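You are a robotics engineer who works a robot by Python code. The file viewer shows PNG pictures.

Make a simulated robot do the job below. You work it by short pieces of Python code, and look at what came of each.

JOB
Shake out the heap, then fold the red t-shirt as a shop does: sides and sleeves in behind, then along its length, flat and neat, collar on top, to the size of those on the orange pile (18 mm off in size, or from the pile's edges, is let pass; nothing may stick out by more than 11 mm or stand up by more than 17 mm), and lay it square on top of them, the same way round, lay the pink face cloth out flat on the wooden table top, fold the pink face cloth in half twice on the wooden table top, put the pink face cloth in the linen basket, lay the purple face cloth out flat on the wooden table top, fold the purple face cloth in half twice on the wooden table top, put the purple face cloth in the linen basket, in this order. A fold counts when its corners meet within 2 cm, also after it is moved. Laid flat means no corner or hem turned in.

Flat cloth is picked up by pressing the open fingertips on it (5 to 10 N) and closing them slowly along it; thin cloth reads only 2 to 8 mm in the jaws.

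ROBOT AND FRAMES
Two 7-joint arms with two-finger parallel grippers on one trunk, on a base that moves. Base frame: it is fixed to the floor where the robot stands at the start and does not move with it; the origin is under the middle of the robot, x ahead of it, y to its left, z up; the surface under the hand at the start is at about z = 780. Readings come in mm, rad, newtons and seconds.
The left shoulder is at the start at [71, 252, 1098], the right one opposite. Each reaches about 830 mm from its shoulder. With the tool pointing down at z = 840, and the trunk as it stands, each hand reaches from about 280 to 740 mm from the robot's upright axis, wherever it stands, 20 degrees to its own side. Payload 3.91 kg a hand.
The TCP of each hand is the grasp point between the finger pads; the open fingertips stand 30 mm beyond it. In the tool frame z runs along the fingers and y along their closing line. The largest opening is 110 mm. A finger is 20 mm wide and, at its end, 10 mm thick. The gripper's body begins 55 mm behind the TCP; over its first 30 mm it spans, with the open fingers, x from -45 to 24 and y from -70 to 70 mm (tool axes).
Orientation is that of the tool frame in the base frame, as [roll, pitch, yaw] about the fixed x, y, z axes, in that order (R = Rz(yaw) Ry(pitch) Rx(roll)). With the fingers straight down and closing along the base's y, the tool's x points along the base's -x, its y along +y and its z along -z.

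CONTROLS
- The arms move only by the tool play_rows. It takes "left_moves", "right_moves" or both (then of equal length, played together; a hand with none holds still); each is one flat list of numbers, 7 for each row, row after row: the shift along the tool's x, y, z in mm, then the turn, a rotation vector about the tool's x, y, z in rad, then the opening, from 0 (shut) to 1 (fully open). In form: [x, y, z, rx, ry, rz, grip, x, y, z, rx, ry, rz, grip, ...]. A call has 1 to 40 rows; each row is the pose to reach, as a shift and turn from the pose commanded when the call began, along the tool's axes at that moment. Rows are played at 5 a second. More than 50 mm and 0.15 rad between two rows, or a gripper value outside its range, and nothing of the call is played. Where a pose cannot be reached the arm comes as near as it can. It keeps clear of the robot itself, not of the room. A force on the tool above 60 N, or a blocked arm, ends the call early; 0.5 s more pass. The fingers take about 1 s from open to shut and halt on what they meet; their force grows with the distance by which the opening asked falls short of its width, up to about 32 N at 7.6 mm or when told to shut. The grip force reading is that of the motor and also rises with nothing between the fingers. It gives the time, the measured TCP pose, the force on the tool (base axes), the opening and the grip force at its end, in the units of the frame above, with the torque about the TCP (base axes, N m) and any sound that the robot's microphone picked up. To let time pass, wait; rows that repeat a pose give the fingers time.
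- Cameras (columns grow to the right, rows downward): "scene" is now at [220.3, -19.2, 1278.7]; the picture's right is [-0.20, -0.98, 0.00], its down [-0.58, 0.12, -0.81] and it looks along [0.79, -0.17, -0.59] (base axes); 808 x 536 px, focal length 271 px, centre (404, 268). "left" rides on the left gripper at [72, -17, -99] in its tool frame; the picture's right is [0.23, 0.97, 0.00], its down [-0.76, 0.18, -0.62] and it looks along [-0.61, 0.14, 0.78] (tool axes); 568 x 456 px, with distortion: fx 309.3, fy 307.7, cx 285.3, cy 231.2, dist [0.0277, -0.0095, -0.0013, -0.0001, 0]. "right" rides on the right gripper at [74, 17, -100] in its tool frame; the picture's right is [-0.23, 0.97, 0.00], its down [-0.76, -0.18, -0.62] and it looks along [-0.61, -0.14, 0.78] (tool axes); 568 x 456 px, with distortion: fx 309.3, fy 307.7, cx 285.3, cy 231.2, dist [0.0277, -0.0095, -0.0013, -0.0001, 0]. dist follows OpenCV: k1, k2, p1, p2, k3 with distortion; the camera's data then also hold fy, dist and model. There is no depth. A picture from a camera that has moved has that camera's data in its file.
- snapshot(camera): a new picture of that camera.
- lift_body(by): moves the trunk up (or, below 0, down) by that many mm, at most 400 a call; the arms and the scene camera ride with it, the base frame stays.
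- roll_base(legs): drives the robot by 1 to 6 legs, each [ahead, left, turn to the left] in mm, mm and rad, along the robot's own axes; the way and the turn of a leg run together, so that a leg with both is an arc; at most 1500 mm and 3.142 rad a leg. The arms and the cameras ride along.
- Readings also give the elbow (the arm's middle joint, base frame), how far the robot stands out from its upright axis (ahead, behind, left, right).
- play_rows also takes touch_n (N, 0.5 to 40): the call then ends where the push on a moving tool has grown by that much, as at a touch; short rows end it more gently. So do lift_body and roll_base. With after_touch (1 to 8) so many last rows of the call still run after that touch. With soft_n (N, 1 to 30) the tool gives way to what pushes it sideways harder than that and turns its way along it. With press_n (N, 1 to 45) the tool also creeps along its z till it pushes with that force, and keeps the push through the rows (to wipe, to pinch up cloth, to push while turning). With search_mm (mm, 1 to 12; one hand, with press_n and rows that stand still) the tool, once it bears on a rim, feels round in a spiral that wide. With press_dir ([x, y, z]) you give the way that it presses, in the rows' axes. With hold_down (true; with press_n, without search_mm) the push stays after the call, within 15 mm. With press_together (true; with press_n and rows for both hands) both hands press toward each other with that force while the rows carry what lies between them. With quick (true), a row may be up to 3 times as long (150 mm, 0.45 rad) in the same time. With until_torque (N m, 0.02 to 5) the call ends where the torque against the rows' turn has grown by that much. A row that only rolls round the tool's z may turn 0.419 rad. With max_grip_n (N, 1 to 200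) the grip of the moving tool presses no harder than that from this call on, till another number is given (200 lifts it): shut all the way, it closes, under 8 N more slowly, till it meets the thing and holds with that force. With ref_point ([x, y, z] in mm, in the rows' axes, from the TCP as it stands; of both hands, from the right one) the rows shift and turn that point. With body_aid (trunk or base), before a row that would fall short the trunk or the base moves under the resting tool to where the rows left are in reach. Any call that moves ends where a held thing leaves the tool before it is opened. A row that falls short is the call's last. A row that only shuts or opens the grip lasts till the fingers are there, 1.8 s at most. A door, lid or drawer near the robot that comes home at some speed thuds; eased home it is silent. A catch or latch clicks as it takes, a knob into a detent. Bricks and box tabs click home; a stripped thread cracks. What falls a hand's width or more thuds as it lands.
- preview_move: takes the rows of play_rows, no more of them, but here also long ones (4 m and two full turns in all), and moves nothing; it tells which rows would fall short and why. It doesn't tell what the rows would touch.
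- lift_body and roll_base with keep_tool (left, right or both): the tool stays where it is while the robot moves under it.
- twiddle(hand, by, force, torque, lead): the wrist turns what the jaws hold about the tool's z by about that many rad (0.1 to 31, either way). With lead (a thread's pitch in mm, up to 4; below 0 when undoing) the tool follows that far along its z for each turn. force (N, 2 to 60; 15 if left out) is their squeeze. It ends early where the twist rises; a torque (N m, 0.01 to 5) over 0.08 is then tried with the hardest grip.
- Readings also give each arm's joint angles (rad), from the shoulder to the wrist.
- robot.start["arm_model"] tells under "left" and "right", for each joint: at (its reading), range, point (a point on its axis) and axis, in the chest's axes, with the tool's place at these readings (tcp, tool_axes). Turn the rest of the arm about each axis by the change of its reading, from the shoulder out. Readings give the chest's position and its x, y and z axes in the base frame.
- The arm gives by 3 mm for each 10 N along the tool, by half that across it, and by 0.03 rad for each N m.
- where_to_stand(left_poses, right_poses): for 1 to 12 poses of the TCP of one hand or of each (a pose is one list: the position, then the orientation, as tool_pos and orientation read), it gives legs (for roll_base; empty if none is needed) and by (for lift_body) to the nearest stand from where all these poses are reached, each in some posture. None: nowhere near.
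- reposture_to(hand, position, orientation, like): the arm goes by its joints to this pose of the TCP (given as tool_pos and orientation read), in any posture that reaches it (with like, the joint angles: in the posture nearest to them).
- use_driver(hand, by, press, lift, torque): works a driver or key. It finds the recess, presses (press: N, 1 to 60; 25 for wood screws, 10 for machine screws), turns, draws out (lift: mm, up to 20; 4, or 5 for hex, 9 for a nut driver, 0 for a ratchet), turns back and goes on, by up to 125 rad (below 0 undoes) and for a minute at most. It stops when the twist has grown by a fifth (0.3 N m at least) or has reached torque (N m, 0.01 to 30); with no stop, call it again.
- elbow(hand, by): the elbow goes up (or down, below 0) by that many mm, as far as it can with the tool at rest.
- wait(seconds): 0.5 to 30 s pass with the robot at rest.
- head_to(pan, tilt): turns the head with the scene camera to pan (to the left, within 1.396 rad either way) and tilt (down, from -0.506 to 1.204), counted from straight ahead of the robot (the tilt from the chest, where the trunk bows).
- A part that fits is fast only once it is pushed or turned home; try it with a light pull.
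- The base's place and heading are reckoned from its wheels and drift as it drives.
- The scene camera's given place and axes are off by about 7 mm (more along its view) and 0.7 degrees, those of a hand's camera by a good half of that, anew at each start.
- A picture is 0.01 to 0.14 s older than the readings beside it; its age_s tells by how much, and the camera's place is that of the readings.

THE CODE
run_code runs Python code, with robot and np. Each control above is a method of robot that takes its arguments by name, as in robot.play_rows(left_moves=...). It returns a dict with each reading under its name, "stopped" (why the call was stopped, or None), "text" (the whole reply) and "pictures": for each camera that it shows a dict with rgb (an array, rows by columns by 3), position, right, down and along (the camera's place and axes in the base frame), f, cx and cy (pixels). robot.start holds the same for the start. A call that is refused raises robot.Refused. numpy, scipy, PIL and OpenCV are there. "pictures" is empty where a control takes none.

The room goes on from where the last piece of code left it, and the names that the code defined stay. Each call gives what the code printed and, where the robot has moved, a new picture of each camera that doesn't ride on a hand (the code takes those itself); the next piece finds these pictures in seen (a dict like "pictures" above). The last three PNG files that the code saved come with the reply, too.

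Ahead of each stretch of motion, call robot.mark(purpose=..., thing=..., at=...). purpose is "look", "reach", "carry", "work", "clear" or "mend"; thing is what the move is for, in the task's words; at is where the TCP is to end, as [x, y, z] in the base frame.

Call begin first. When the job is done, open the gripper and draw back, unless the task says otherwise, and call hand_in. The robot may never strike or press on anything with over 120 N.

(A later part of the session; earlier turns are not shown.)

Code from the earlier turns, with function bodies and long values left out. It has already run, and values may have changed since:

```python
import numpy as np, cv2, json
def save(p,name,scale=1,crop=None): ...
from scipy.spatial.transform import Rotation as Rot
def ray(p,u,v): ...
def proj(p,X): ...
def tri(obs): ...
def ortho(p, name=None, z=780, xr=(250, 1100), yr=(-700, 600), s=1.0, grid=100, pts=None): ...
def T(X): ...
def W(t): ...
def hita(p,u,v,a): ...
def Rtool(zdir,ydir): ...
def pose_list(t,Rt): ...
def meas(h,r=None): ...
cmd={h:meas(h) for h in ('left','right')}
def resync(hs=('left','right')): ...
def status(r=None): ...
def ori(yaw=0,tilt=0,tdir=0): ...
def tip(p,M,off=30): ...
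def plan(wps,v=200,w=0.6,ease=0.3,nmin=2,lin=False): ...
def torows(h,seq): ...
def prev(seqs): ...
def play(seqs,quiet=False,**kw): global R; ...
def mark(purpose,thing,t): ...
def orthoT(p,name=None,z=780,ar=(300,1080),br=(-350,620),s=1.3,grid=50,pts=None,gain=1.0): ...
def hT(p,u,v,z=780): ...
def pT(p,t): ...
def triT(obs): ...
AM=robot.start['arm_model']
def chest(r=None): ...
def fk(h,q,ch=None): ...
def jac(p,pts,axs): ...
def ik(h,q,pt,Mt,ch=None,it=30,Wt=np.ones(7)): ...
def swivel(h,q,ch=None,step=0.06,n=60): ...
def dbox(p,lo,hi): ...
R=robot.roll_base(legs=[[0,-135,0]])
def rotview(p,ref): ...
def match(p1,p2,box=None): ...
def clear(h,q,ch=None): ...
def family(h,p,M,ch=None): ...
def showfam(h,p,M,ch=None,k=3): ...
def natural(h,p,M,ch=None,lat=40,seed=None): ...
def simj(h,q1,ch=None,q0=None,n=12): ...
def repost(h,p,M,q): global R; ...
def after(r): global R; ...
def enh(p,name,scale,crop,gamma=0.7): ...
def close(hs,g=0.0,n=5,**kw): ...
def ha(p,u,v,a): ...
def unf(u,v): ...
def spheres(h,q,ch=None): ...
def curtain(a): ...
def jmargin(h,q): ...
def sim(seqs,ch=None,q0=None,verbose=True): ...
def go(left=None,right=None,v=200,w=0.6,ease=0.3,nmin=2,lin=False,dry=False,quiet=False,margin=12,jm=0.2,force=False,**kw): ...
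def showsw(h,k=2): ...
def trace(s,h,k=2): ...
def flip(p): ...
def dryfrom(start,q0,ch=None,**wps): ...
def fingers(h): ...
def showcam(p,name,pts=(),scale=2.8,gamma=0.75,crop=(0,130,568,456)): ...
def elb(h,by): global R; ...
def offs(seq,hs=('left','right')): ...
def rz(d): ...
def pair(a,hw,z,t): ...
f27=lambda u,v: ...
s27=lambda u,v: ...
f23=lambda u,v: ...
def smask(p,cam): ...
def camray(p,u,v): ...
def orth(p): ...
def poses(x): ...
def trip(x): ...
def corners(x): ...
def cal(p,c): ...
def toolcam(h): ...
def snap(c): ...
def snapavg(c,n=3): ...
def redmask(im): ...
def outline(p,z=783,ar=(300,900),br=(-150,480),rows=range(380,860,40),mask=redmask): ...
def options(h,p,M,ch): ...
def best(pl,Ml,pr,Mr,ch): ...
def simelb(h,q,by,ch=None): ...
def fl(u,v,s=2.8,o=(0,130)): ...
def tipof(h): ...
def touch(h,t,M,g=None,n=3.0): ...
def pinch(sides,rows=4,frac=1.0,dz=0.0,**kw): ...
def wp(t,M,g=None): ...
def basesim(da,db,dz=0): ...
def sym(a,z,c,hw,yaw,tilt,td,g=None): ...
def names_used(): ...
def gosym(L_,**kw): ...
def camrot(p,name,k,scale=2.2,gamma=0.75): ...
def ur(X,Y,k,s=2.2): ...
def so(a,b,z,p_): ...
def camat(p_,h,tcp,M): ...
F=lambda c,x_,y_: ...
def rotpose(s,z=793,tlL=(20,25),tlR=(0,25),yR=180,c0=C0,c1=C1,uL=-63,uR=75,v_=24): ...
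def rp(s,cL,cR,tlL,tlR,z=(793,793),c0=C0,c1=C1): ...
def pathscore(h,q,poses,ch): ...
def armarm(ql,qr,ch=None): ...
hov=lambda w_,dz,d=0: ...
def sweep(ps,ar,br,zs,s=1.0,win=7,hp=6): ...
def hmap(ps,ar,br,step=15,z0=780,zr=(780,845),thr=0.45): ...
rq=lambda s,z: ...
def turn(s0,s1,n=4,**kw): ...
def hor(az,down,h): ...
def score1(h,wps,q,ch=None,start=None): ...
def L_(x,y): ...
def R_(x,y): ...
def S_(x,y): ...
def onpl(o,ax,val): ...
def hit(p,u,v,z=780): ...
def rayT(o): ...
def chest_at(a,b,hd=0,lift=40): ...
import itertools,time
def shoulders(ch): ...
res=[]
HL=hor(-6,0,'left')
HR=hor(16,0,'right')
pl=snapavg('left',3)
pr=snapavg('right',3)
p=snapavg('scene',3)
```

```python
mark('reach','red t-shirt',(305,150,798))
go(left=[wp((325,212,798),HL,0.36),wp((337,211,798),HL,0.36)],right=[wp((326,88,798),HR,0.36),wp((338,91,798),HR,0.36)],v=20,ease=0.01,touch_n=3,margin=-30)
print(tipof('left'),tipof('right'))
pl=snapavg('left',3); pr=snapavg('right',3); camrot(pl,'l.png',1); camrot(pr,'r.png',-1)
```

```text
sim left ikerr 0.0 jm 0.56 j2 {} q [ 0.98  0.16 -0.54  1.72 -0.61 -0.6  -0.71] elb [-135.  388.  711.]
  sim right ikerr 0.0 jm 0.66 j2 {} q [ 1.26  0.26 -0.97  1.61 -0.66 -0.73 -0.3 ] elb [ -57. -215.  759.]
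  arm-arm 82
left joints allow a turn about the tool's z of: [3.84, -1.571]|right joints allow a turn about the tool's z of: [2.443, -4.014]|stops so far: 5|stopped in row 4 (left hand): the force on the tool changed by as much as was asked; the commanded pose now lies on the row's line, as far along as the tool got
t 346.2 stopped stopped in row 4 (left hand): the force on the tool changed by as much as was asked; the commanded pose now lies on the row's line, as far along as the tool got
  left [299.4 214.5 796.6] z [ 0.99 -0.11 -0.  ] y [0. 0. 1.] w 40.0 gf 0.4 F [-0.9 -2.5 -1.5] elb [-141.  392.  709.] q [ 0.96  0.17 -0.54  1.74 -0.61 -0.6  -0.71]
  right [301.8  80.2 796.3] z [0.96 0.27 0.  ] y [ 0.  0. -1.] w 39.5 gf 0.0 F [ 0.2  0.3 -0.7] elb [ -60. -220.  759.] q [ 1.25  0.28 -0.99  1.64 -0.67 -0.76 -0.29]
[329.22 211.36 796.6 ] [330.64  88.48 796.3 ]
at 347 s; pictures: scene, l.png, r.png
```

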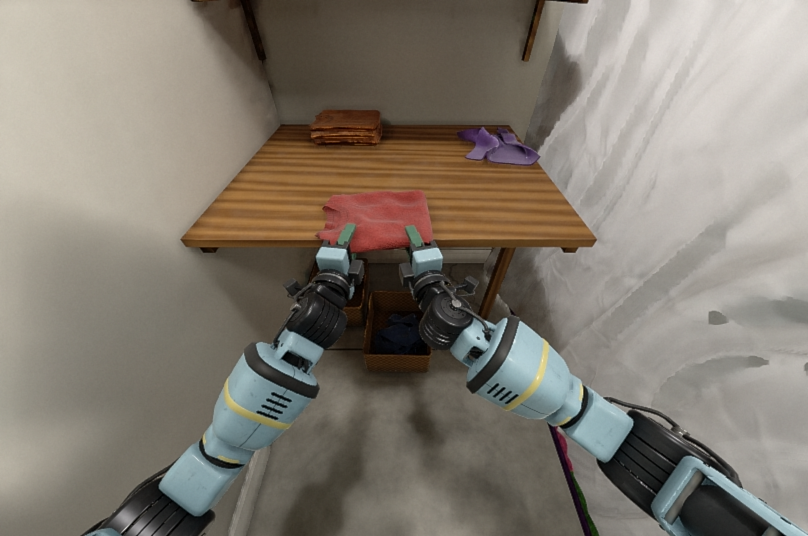

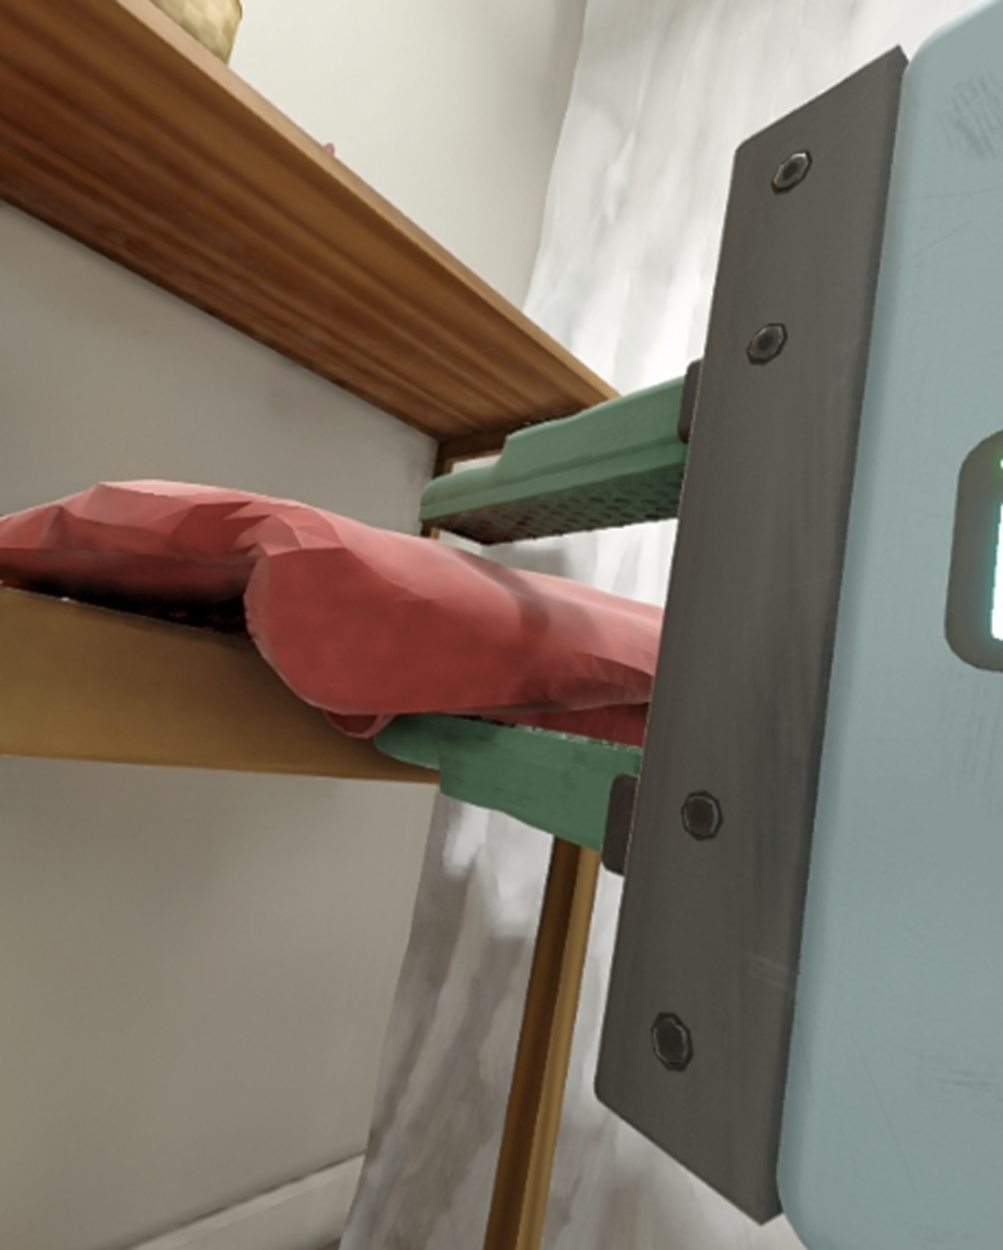

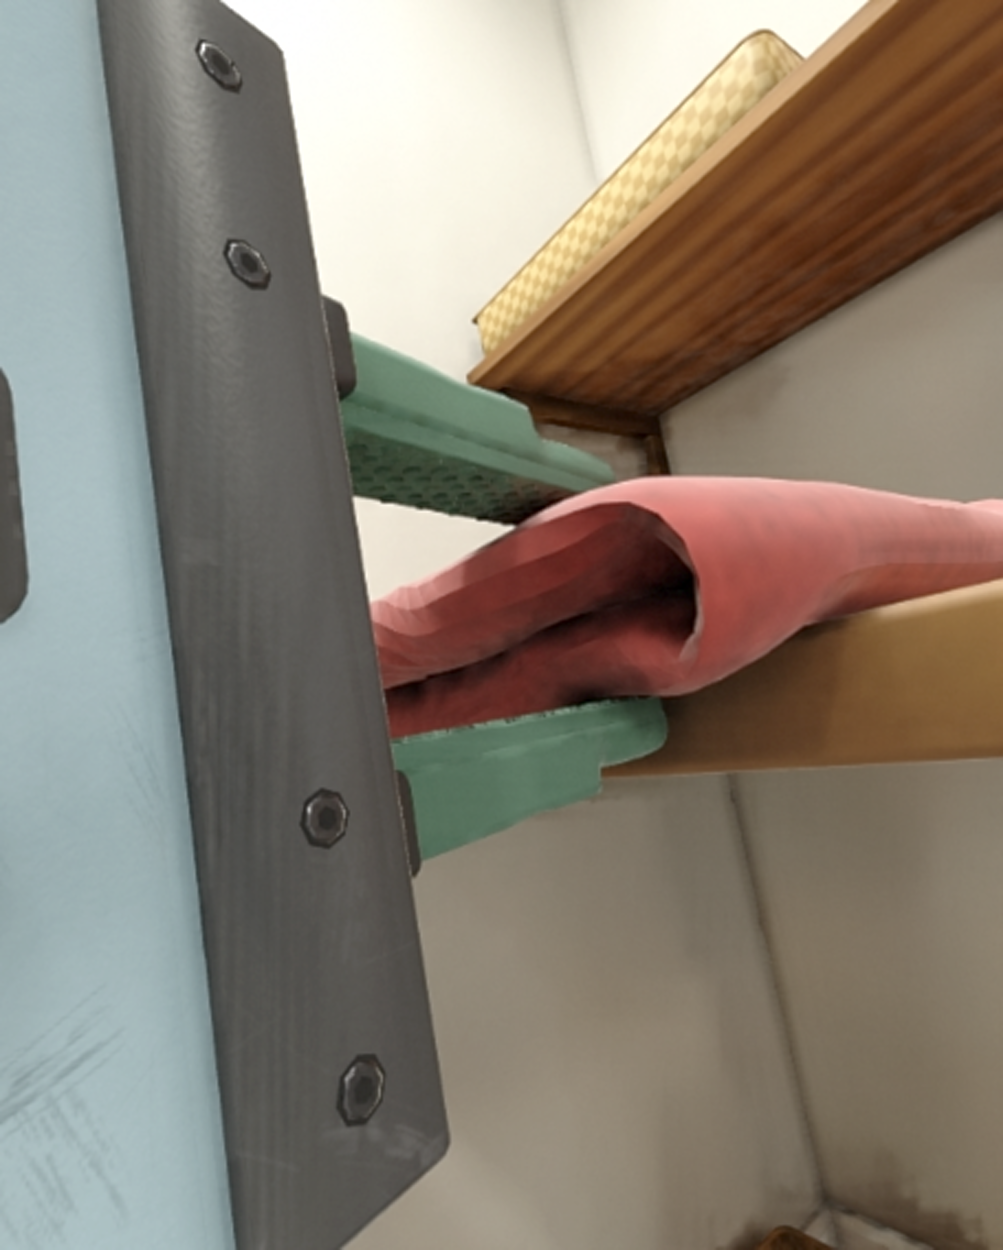

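```python
mark('reach','red t-shirt',(300,150,796))
go(left=[wp((328.5,211.4,800),HL,0.2),wp((329.5,211.4,797),HL,0.0),wp((329.5,211.4,797),HL,0.0)],right=[wp((331,88.6,799),HR,0.2),wp((332,88.9,796),HR,0.0),wp((332,88.9,796),HR,0.0)],v=8,nmin=6,margin=-30)
R=robot.wait(seconds=0.5); status()
pl=snapavg('left',3); pr=snapavg('right',3); camrot(pl,'l.png',1); camrot(pr,'r.png',-1)
p=snapavg('scene',3); save(p,'s.png',5,crop=(280,170,480,320))
```

```text
sim left ikerr 0.1 jm 0.57 j2 {} q [ 0.96  0.16 -0.54  1.75 -0.61 -0.61 -0.71] elb [-141.  390.  709.]
  sim right ikerr 0.1 jm 0.68 j2 {} q [ 1.26  0.28 -0.99  1.64 -0.67 -0.75 -0.29] elb [ -59. -220.  759.]
  arm-arm 85
left joints allow a turn about the tool's z of: [3.84, -1.571]|right joints allow a turn about the tool's z of: [2.443, -4.014]|stops so far: 5
t 348.8 stopped None
  left [299.7 214.2 797.7] z [ 0.99 -0.11 -0.  ] y [ 0. -0.  1.] w 8.5 gf 24.2 F [ 0.7 -2.9 -1.2] elb [-141.  391.  710.] q [ 0.96  0.17 -0.54  1.75 -0.6  -0.61 -0.72]
  right [303.   81.  796.8] z [0.96 0.27 0.  ] y [ 0.  0. -1.] w 9.0 gf 22.9 F [-0.   0.6 -0.9] elb [ -59. -219.  759.] q [ 1.25  0.28 -0.99  1.64 -0.67 -0.75 -0.29]
t 349.4 stopped None
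  left [299.6 214.2 797.7] z [ 0.99 -0.11 -0.  ] y [ 0. -0.  1.] w 8.5 gf 24.8 F [ 0.8 -2.6 -0.9] elb [-141.  391.  710.] q [ 0.96  0.17 -0.54  1.75 -0.6  -0.61 -0.72]
  right [303.   81.  796.8] z [0.96 0.27 0.  ] y [ 0.  0. -1.] w 9.0 gf 23.4 F [ 0.   0.5 -1. ] elb [ -59. -219.  759.] q [ 1.25  0.28 -0.99  1.64 -0.67 -0.75 -0.29]
at 349 s; pictures: scene, l.png, r.png, s.png
```

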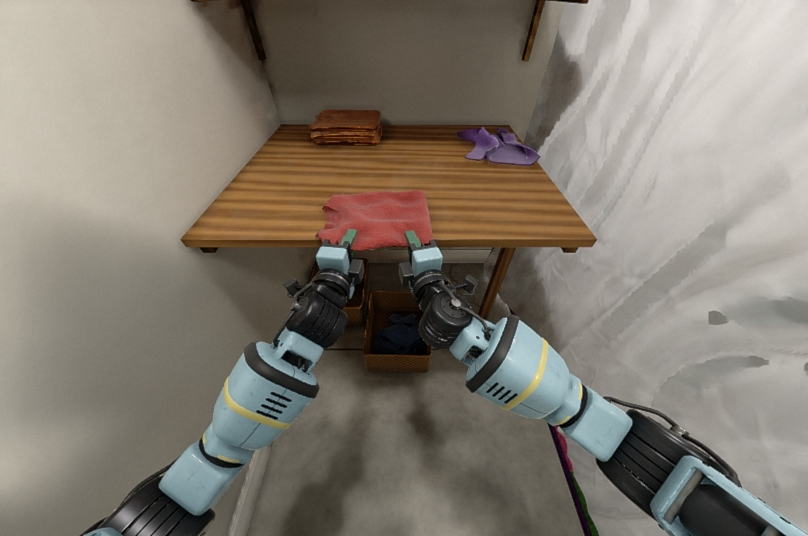

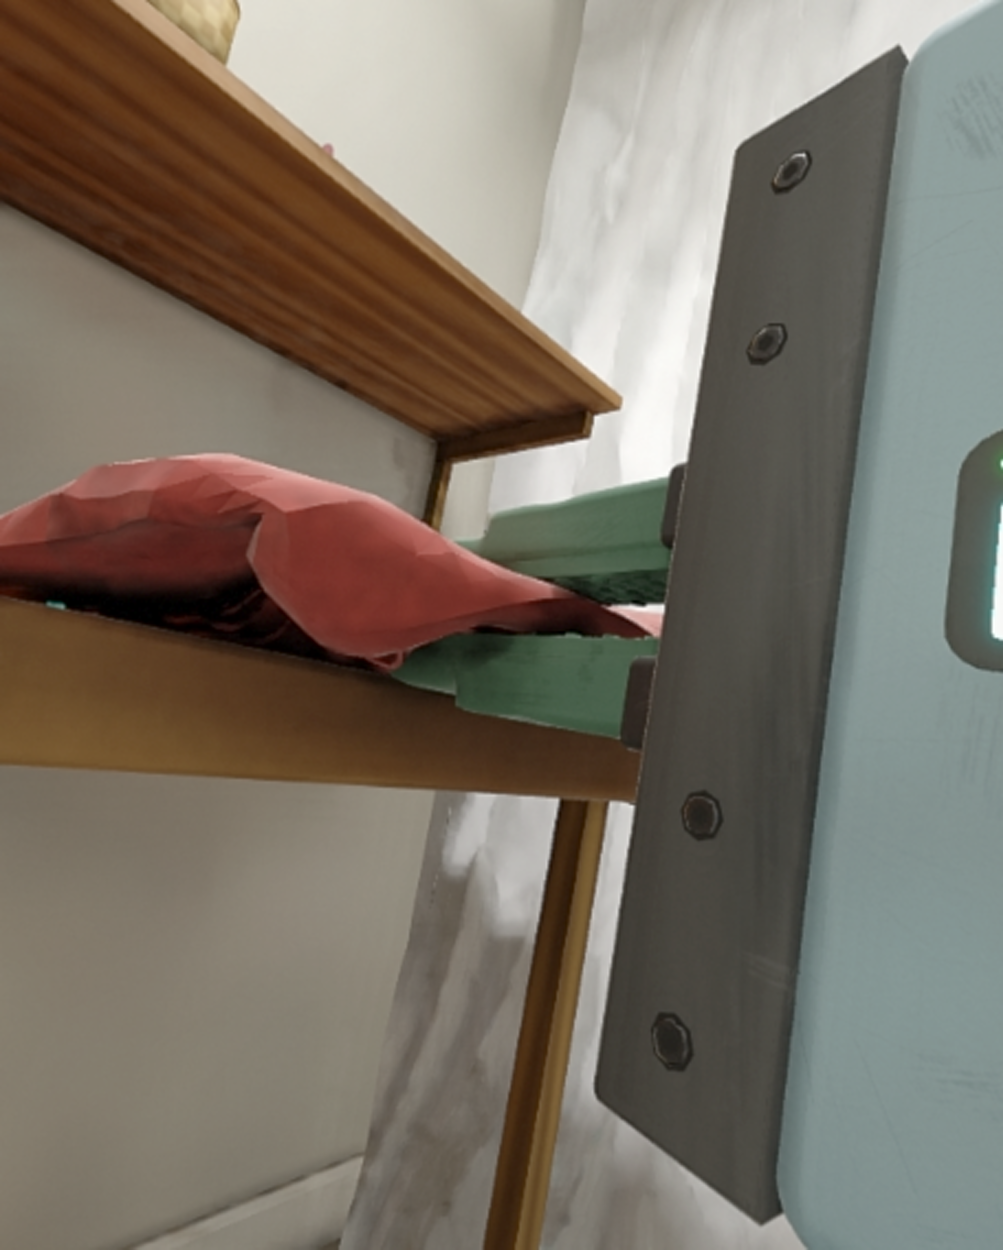

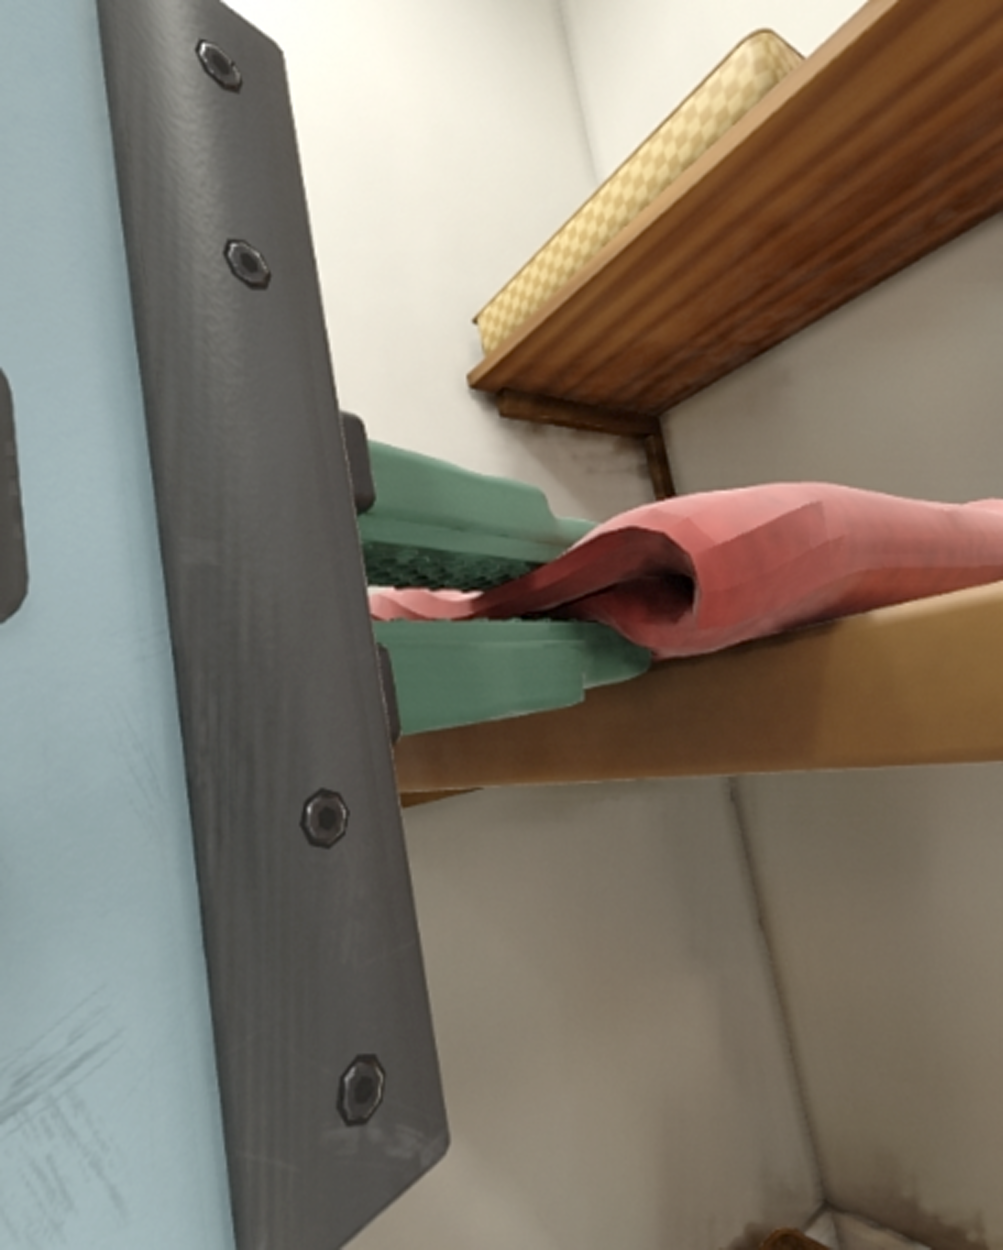

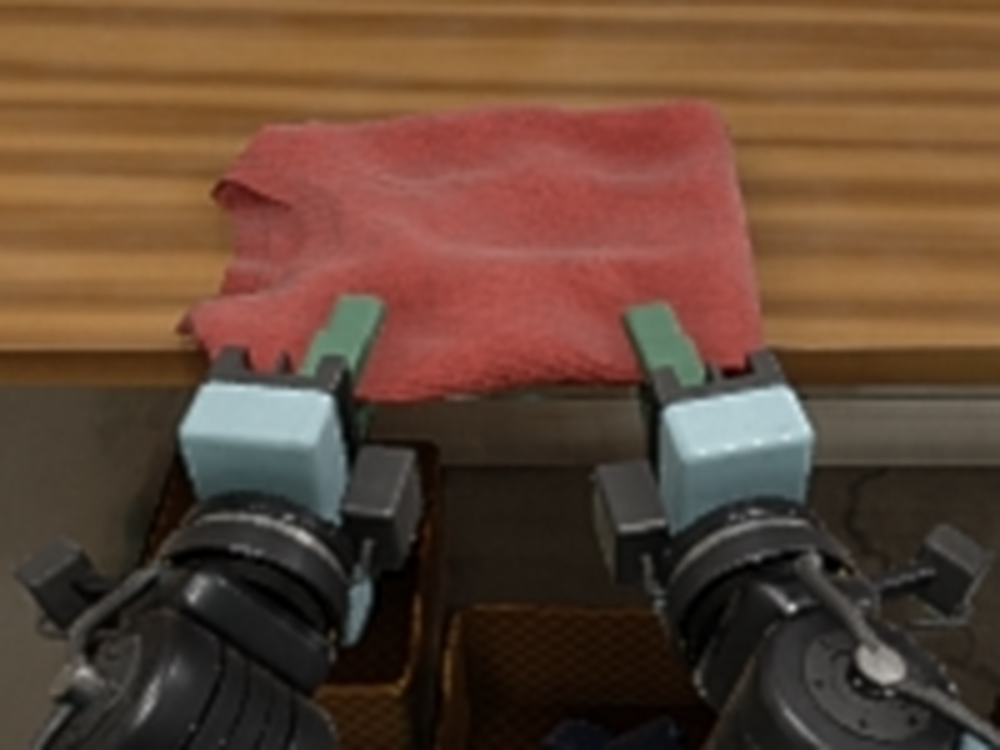

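```python
mark('carry','red t-shirt',(360,150,900))
GL=tipof('left').copy(); GR=tipof('right').copy(); print(GL,GR)
def both(da,db,dz,down=0,rot=0):
    """packet pose: shift of the grip pair from where it was gripped; rot (deg) about their middle"""
    c_=(GL+GR)/2; o={}
    for h,g_,az in (('left',GL,-6),('right',GR,16)):
        Mh=rz(rot)@Rot.from_euler('y',down,degrees=True).as_matrix()@hor(az,0,h)
        o[h]=wp(c_+rz(rot)@(g_-c_)+np.array([da,db,dz]),Mh,0.0)
    return o
def gob(L__,**kw): return go(left=[x['left'] for x in L__],right=[x['right'] for x in L__],**kw)
gob([both(8,0,35),both(30,0,75),both(60,0,110)],v=90,margin=-30)
pl=snapavg('left',3); pr=snapavg('right',3); camrot(pl,'l.png',1); camrot(pr,'r.png',-1)
p=snapavg('scene',3); save(p,'s.png',5,crop=(280,120,480,270))
```

```text
[329.5 211.4 797. ] [332.   88.9 796. ]
  sim left ikerr 0.1 jm 0.57 j2 {'table': (76, 'body')} q [ 1.28  0.17 -0.56  1.67 -0.33 -0.77 -0.85] elb [-54. 394. 767.]
  sim right ikerr 0.1 jm 0.66 j2 {'table': (72, 'body')} q [ 1.53  0.26 -0.97  1.56 -0.33 -0.79 -0.47] elb [   3. -211.  826.]
  arm-arm 85
left joints allow a turn about the tool's z of: [3.84, -1.396]|right joints allow a turn about the tool's z of: [2.094, -4.014]|stops so far: 5
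t 351.6 stopped None
  left [360.2 214.8 906.7] z [ 0.99 -0.11 -0.  ] y [ 0. -0.  1.] w 8.5 gf 24.4 F [ 0.6 -3.  -1.5] elb [-53. 395. 768.] q [ 1.28  0.18 -0.56  1.67 -0.32 -0.77 -0.86]
  right [362.4  80.9 906.6] z [0.96 0.27 0.  ] y [ 0.  0. -1.] w 9.0 gf 23.3 F [ 0.2  1.  -1.1] elb [   2. -210.  825.] q [ 1.53  0.25 -0.96  1.56 -0.34 -0.79 -0.47]
at 352 s; pictures: scene, l.png, r.png, s.png
```

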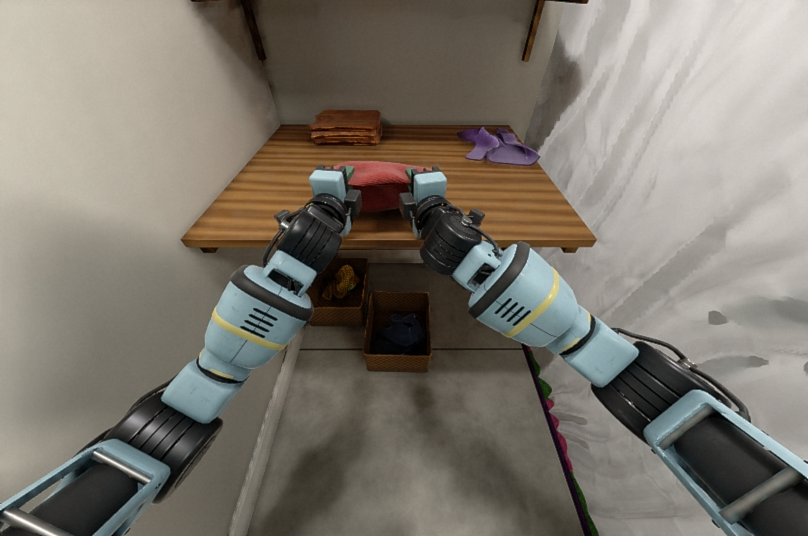

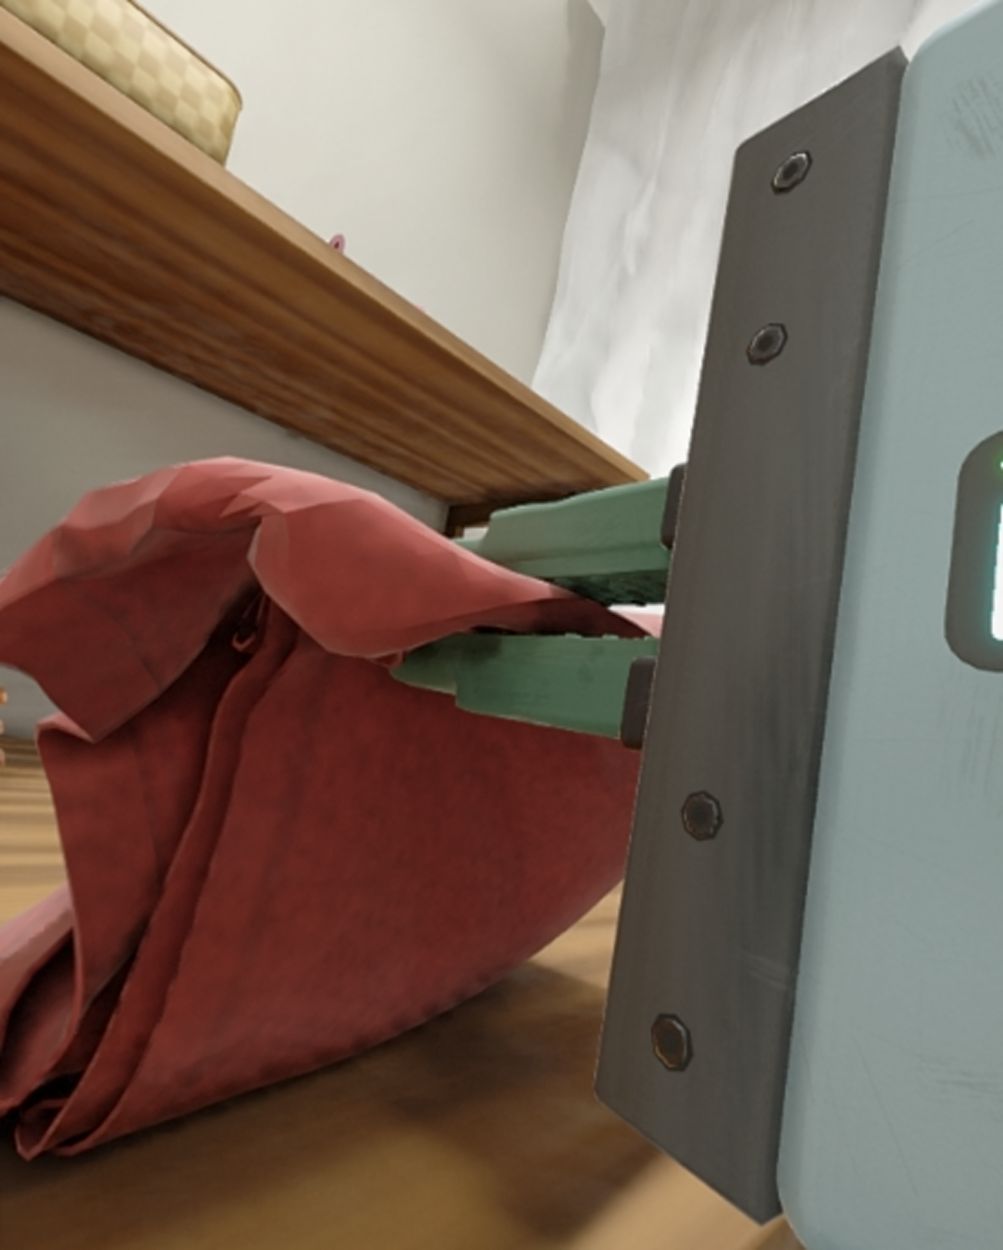

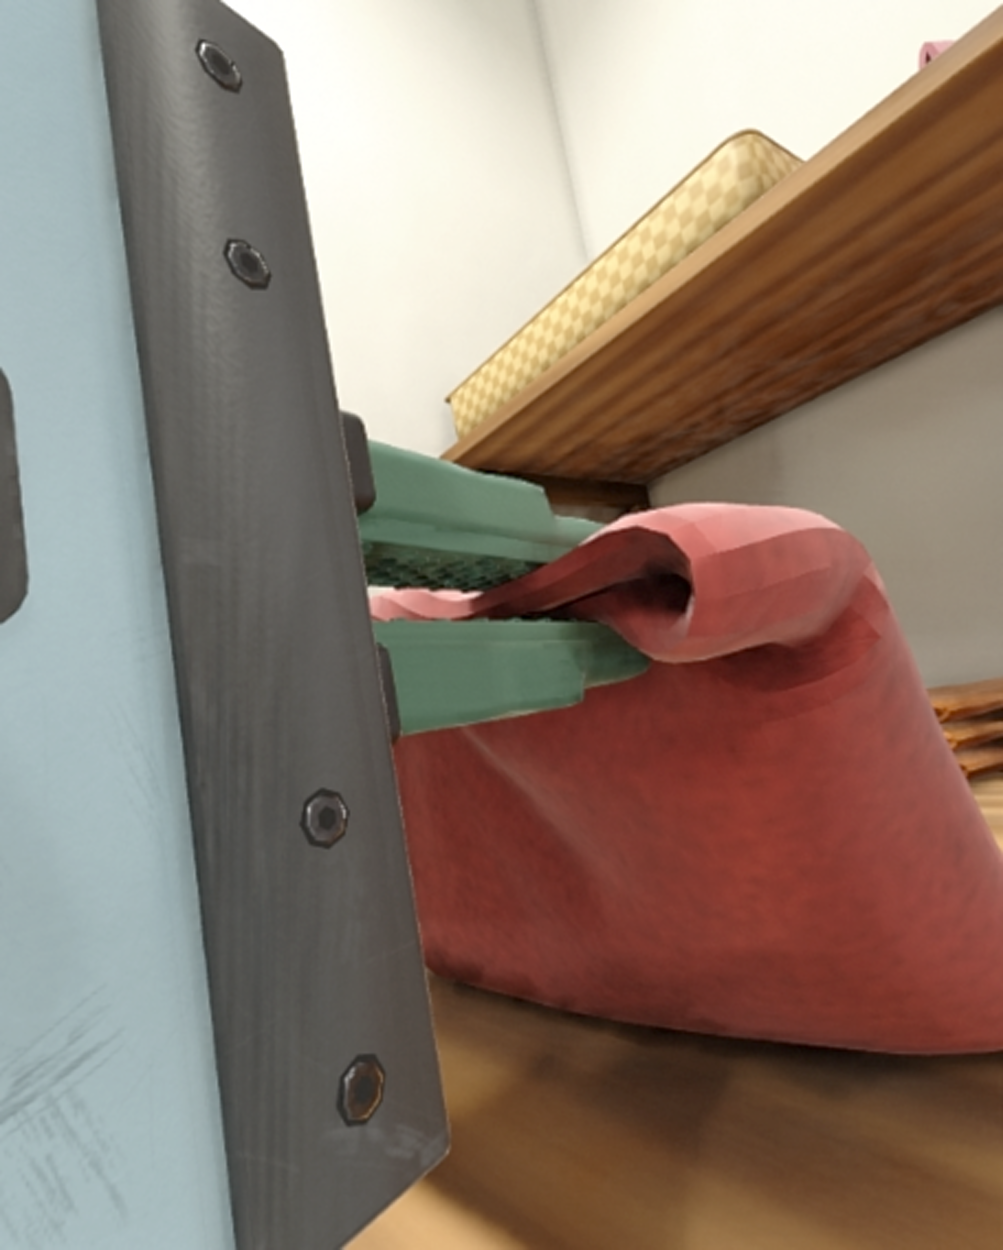

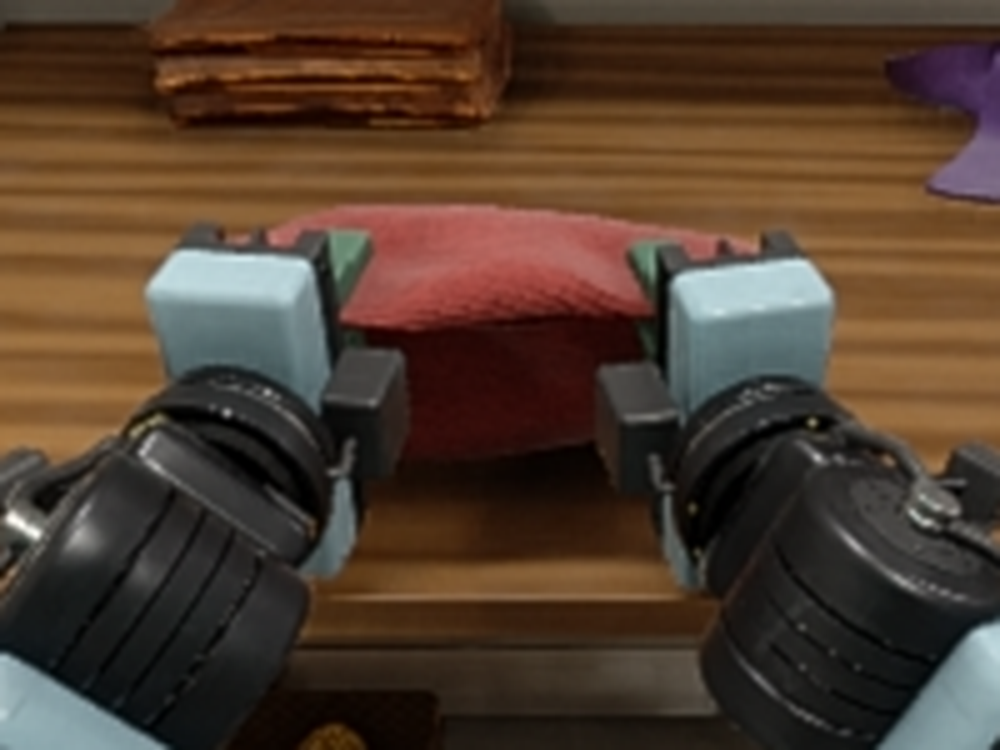

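```python
print(tipof('left'),tipof('right'))
for nm,o in dict(hemfar=L_(30,1157),mid=L_(300,1075),mid2=L_(530,958),r1=R_(430,970),r2=R_(700,1035),r3=R_(998,1050)).items(): print(nm,[onpl(o,2,z_) for z_ in (782,790)])
print([hT(p,280+x/5,120+y/5,782).round() for x,y in ((420,462),(500,457),(590,445))])
```

```text
[389.5 211.4 907. ] [392.   88.9 906. ]
hemfar [array([430.3, 250.3, 782. ]), array([417.7, 254.4, 790. ])]
mid [array([433.6, 187.3, 782. ]), array([420.7, 196.2, 790. ])]
mid2 [array([474.2,  49.9, 782. ]), array([458.2,  69.2, 790. ])]
r1 [array([446.2, 296.3, 782. ]), array([434.3, 272.7, 790. ])]
r2 [array([462.8, 149.9, 782. ]), array([449.8, 137.5, 790. ])]
r3 [array([498.1,  80.1, 782. ]), array([482.4,  72.9, 790. ])]
[array([433., 201., 782.]), array([438., 162., 782.]), array([450., 118., 782.])]
at 352 s; pictures: none, as the robot has not moved
```

```python
WALL=590
def gdry(L__,start=None,q0=None,ch=None):
    start=start or dict(cmd); q0=q0 or {h:np.array(R[h+'_joint angles']) for h in ('left','right')}
    return dryfrom(start,q0,ch,left=[x['left'] for x in L__],right=[x['right'] for x in L__])
carry=[both(78,2,140),both(100,8,175),both(160,25,203),both(222,42,210,rot=-2)]
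st,q1=gdry(carry)
print({h:(st[h][0]+30*st[h][1][:,2]).round() for h in st})
# after driving
cp,cM=chest(); dA,dB=417,115
ch1=(cp+np.array([dA,dB,0]),cM); st1={h:(st[h][0]+np.array([dA,dB,0]),st[h][1]) for h in st}
def tipsat(a_,z_,down=0,rot=-2,db=157): return both(a_-330.75,db,z_-796.5,down,rot)
st2,q2=gdry([tipsat(985,1005,0,-6)],st1,q1,ch1)
st3,q3=gdry([tipsat(972,985,0,-4),tipsat(955,962,2,-2)],st2,q2,ch1)
st4,q4=gdry([tipsat(935,940,4,-2)],st3,q3,ch1)
st5,q5=gdry([tipsat(912,915,6,-2)],st4,q4,ch1)
```

```text
sim left ikerr 0.2 jm 0.49 j2 {} q [ 1.88  0.09 -0.61  0.76  0.07 -0.37 -1.03] elb [ 47. 366. 935.]
  sim right ikerr 8.3 jm 0.02 j4 {} q [ 2.15 -0.25 -1.34  0.22 -0.16 -0.23 -0.08] elb [  44.  -40. 1007.]
  arm-arm 85
--
{'left': array([ 554.,  253., 1007.]), 'right': array([ 552.,  131., 1006.])}
  sim left ikerr 0.0 jm 0.24 j4 {'wall': (33, 'elbow')} q [ 2.04  0.07 -0.9   0.44  0.56 -0.14 -1.22] elb [472. 469. 983.]
  sim right ikerr 21.2 jm -0.01 j4 {} q [ 2.18 -0.26 -1.6   0.22 -0.02 -0.32  0.04] elb [ 459.   80. 1008.]
  arm-arm 89
--
  sim left ikerr 0.0 jm 0.38 j4 {'wall': (25, 'elbow'), 'table': (38, 'elbow')} q [ 1.75  0.1  -0.56  0.89  0.03 -0.42 -1.05] elb [452. 487. 896.]
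  sim right ikerr 15.8 jm -0.01 j4 {} q [ 2.12 -0.16 -1.59  0.41 -0.1  -0.35  0.1 ] elb [469.  47. 989.]
  arm-arm 85
--
  sim left ikerr 0.1 jm 0.52 j2 {'wall': (13, 'elbow'), 'table': (12, 'elbow')} q [ 1.67  0.14 -0.56  1.04  0.02 -0.5  -1.04] elb [440. 500. 870.]
  sim right ikerr 0.2 jm 0.28 j2 {} q [ 2.1  -0.03 -1.6   0.7  -0.05 -0.51  0.07] elb [477.   5. 981.]
  arm-arm 85
--
  sim left ikerr 0.1 jm 0.55 j2 {'wall': (2, 'elbow'), 'table': (-13, 'elbow')} q [ 1.58  0.18 -0.56  1.18  0.02 -0.58 -1.03] elb [424. 511. 844.]
  sim right ikerr 0.1 jm 0.39 j2 {'table': (76, 'body')} q [ 2.07  0.05 -1.61  0.9  -0.04 -0.62  0.07] elb [479. -21. 971.]
  arm-arm 85
--
at 352 s; pictures: none, as the robot has not moved
```

```python
def maxreach(h,ch,q,bb,az,z_=1003,down=0):
    M_=hor(az,down,h); ok=None
    for a_ in range(880,1030,5):
        q,e=ik(h,q,tip((a_,bb,z_),M_),M_,ch)
        if e>0.8 or jmargin(h,q)[0]<0.17: break
        ok=a_
    return ok
ql0=np.array([1.75,0.1,-0.56,0.95,0.03,-0.42,-1.05]); qr0=np.array([1.9,0.1,-1.2,1.0,-0.2,-0.6,-0.2])
for b_ in (140,170,200):
    for hd in (0,3,6,9):
        ch=chest_at(60,b_,hd,-95)
        print(b_,hd,maxreach('left',ch,ql0,368,-8),maxreach('right',ch,qr0,246,14), maxreach('left',ch,ql0,368,-8,990,-12),maxreach('right',ch,qr0,246,14,990,-12))
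print(AM['right']['range'])
```

```text
140 0 1000 905 990 895
140 3 985 930 980 920
140 6 970 950 965 940
140 9 960 965 950 955
170 0 1000 930 990 920
170 3 985 950 975 940
170 6 970 965 965 955
170 9 960 980 950 970
200 0 995 945 990 935
200 3 985 960 975 950
200 6 970 975 960 965
200 9 955 990 940 980
[[-1.15192, 2.96706], [-0.40143, 2.56563], [-2.56563, 2.56563], [0.03491, 2.51327], [-2.86234, 2.86234], [-2.00713, 2.00713], [-3.00197, 3.00197]]
at 352 s; pictures: none, as the robot has not moved
```

```python
mark('carry','red t-shirt',(500,140,1000))
carry=[both(76,0,138),both(96,-2,172),both(150,-8,198),both(205,-14,206,rot=-5)]
st,q1=gdry(carry)
gob(carry,v=110)
R=robot.wait(seconds=0.6); status()
pl=snapavg('left',3); pr=snapavg('right',3); camrot(pl,'l.png',1); camrot(pr,'r.png',-1)
p=snapavg('scene',3); save(p,'s.png',5,crop=(280,50,480,200))
```

```text
sim left ikerr 0.2 jm 0.43 j2 {} q [ 1.85  0.03 -0.62  0.81  0.01 -0.41 -0.99] elb [ 45. 345. 925.]
  sim right ikerr 0.1 jm 0.4 j2 {} q [ 1.93  0.   -0.92  0.78 -0.19 -0.5  -0.52] elb [  57. -126.  947.]
  arm-arm 85
--
  sim left ikerr 0.1 jm 0.43 j2 {} q [ 1.85  0.03 -0.62  0.81  0.01 -0.41 -0.99] elb [ 45. 345. 925.]
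  sim right ikerr 0.1 jm 0.4 j2 {'table': (77, 'body')} q [ 1.93  0.   -0.92  0.78 -0.19 -0.5  -0.52] elb [  57. -126.  947.]
  arm-arm 85
left joints allow a turn about the tool's z of: [4.014, -1.92]|right joints allow a turn about the tool's z of: [2.094, -3.84]|stops so far: 5
t 354.8 stopped None
  left [ 511.6  203.5 1002.9] z [ 0.98 -0.2  -0.  ] y [ 0. -0.  1.] w 8.5 gf 24.2 F [ 0.4 -3.3 -1.5] elb [ 45. 346. 926.] q [ 1.85  0.03 -0.63  0.81  0.03 -0.4  -1.  ]
  right [ 501.5   69.4 1003.2] z [0.98 0.19 0.  ] y [ 0.  0. -1.] w 9.0 gf 23.0 F [ 0.1  1.1 -1.3] elb [  57. -125.  944.] q [ 1.92 -0.   -0.9   0.79 -0.2  -0.5  -0.53]
t 355.5 stopped None
  left [ 511.5  203.4 1002.9] z [ 0.98 -0.2  -0.  ] y [ 0. -0.  1.] w 8.5 gf 24.2 F [ 0.7 -3.3 -1.4] elb [ 45. 346. 926.] q [ 1.85  0.03 -0.63  0.81  0.03 -0.4  -1.  ]
  right [ 501.5   69.2 1002.8] z [0.98 0.19 0.  ] y [ 0.  0. -1.] w 9.0 gf 23.5 F [ 0.   1.2 -1.3] elb [  57. -125.  944.] q [ 1.92 -0.   -0.9   0.79 -0.2  -0.5  -0.53]
at 355 s; pictures: scene, l.png, r.png, s.png
```

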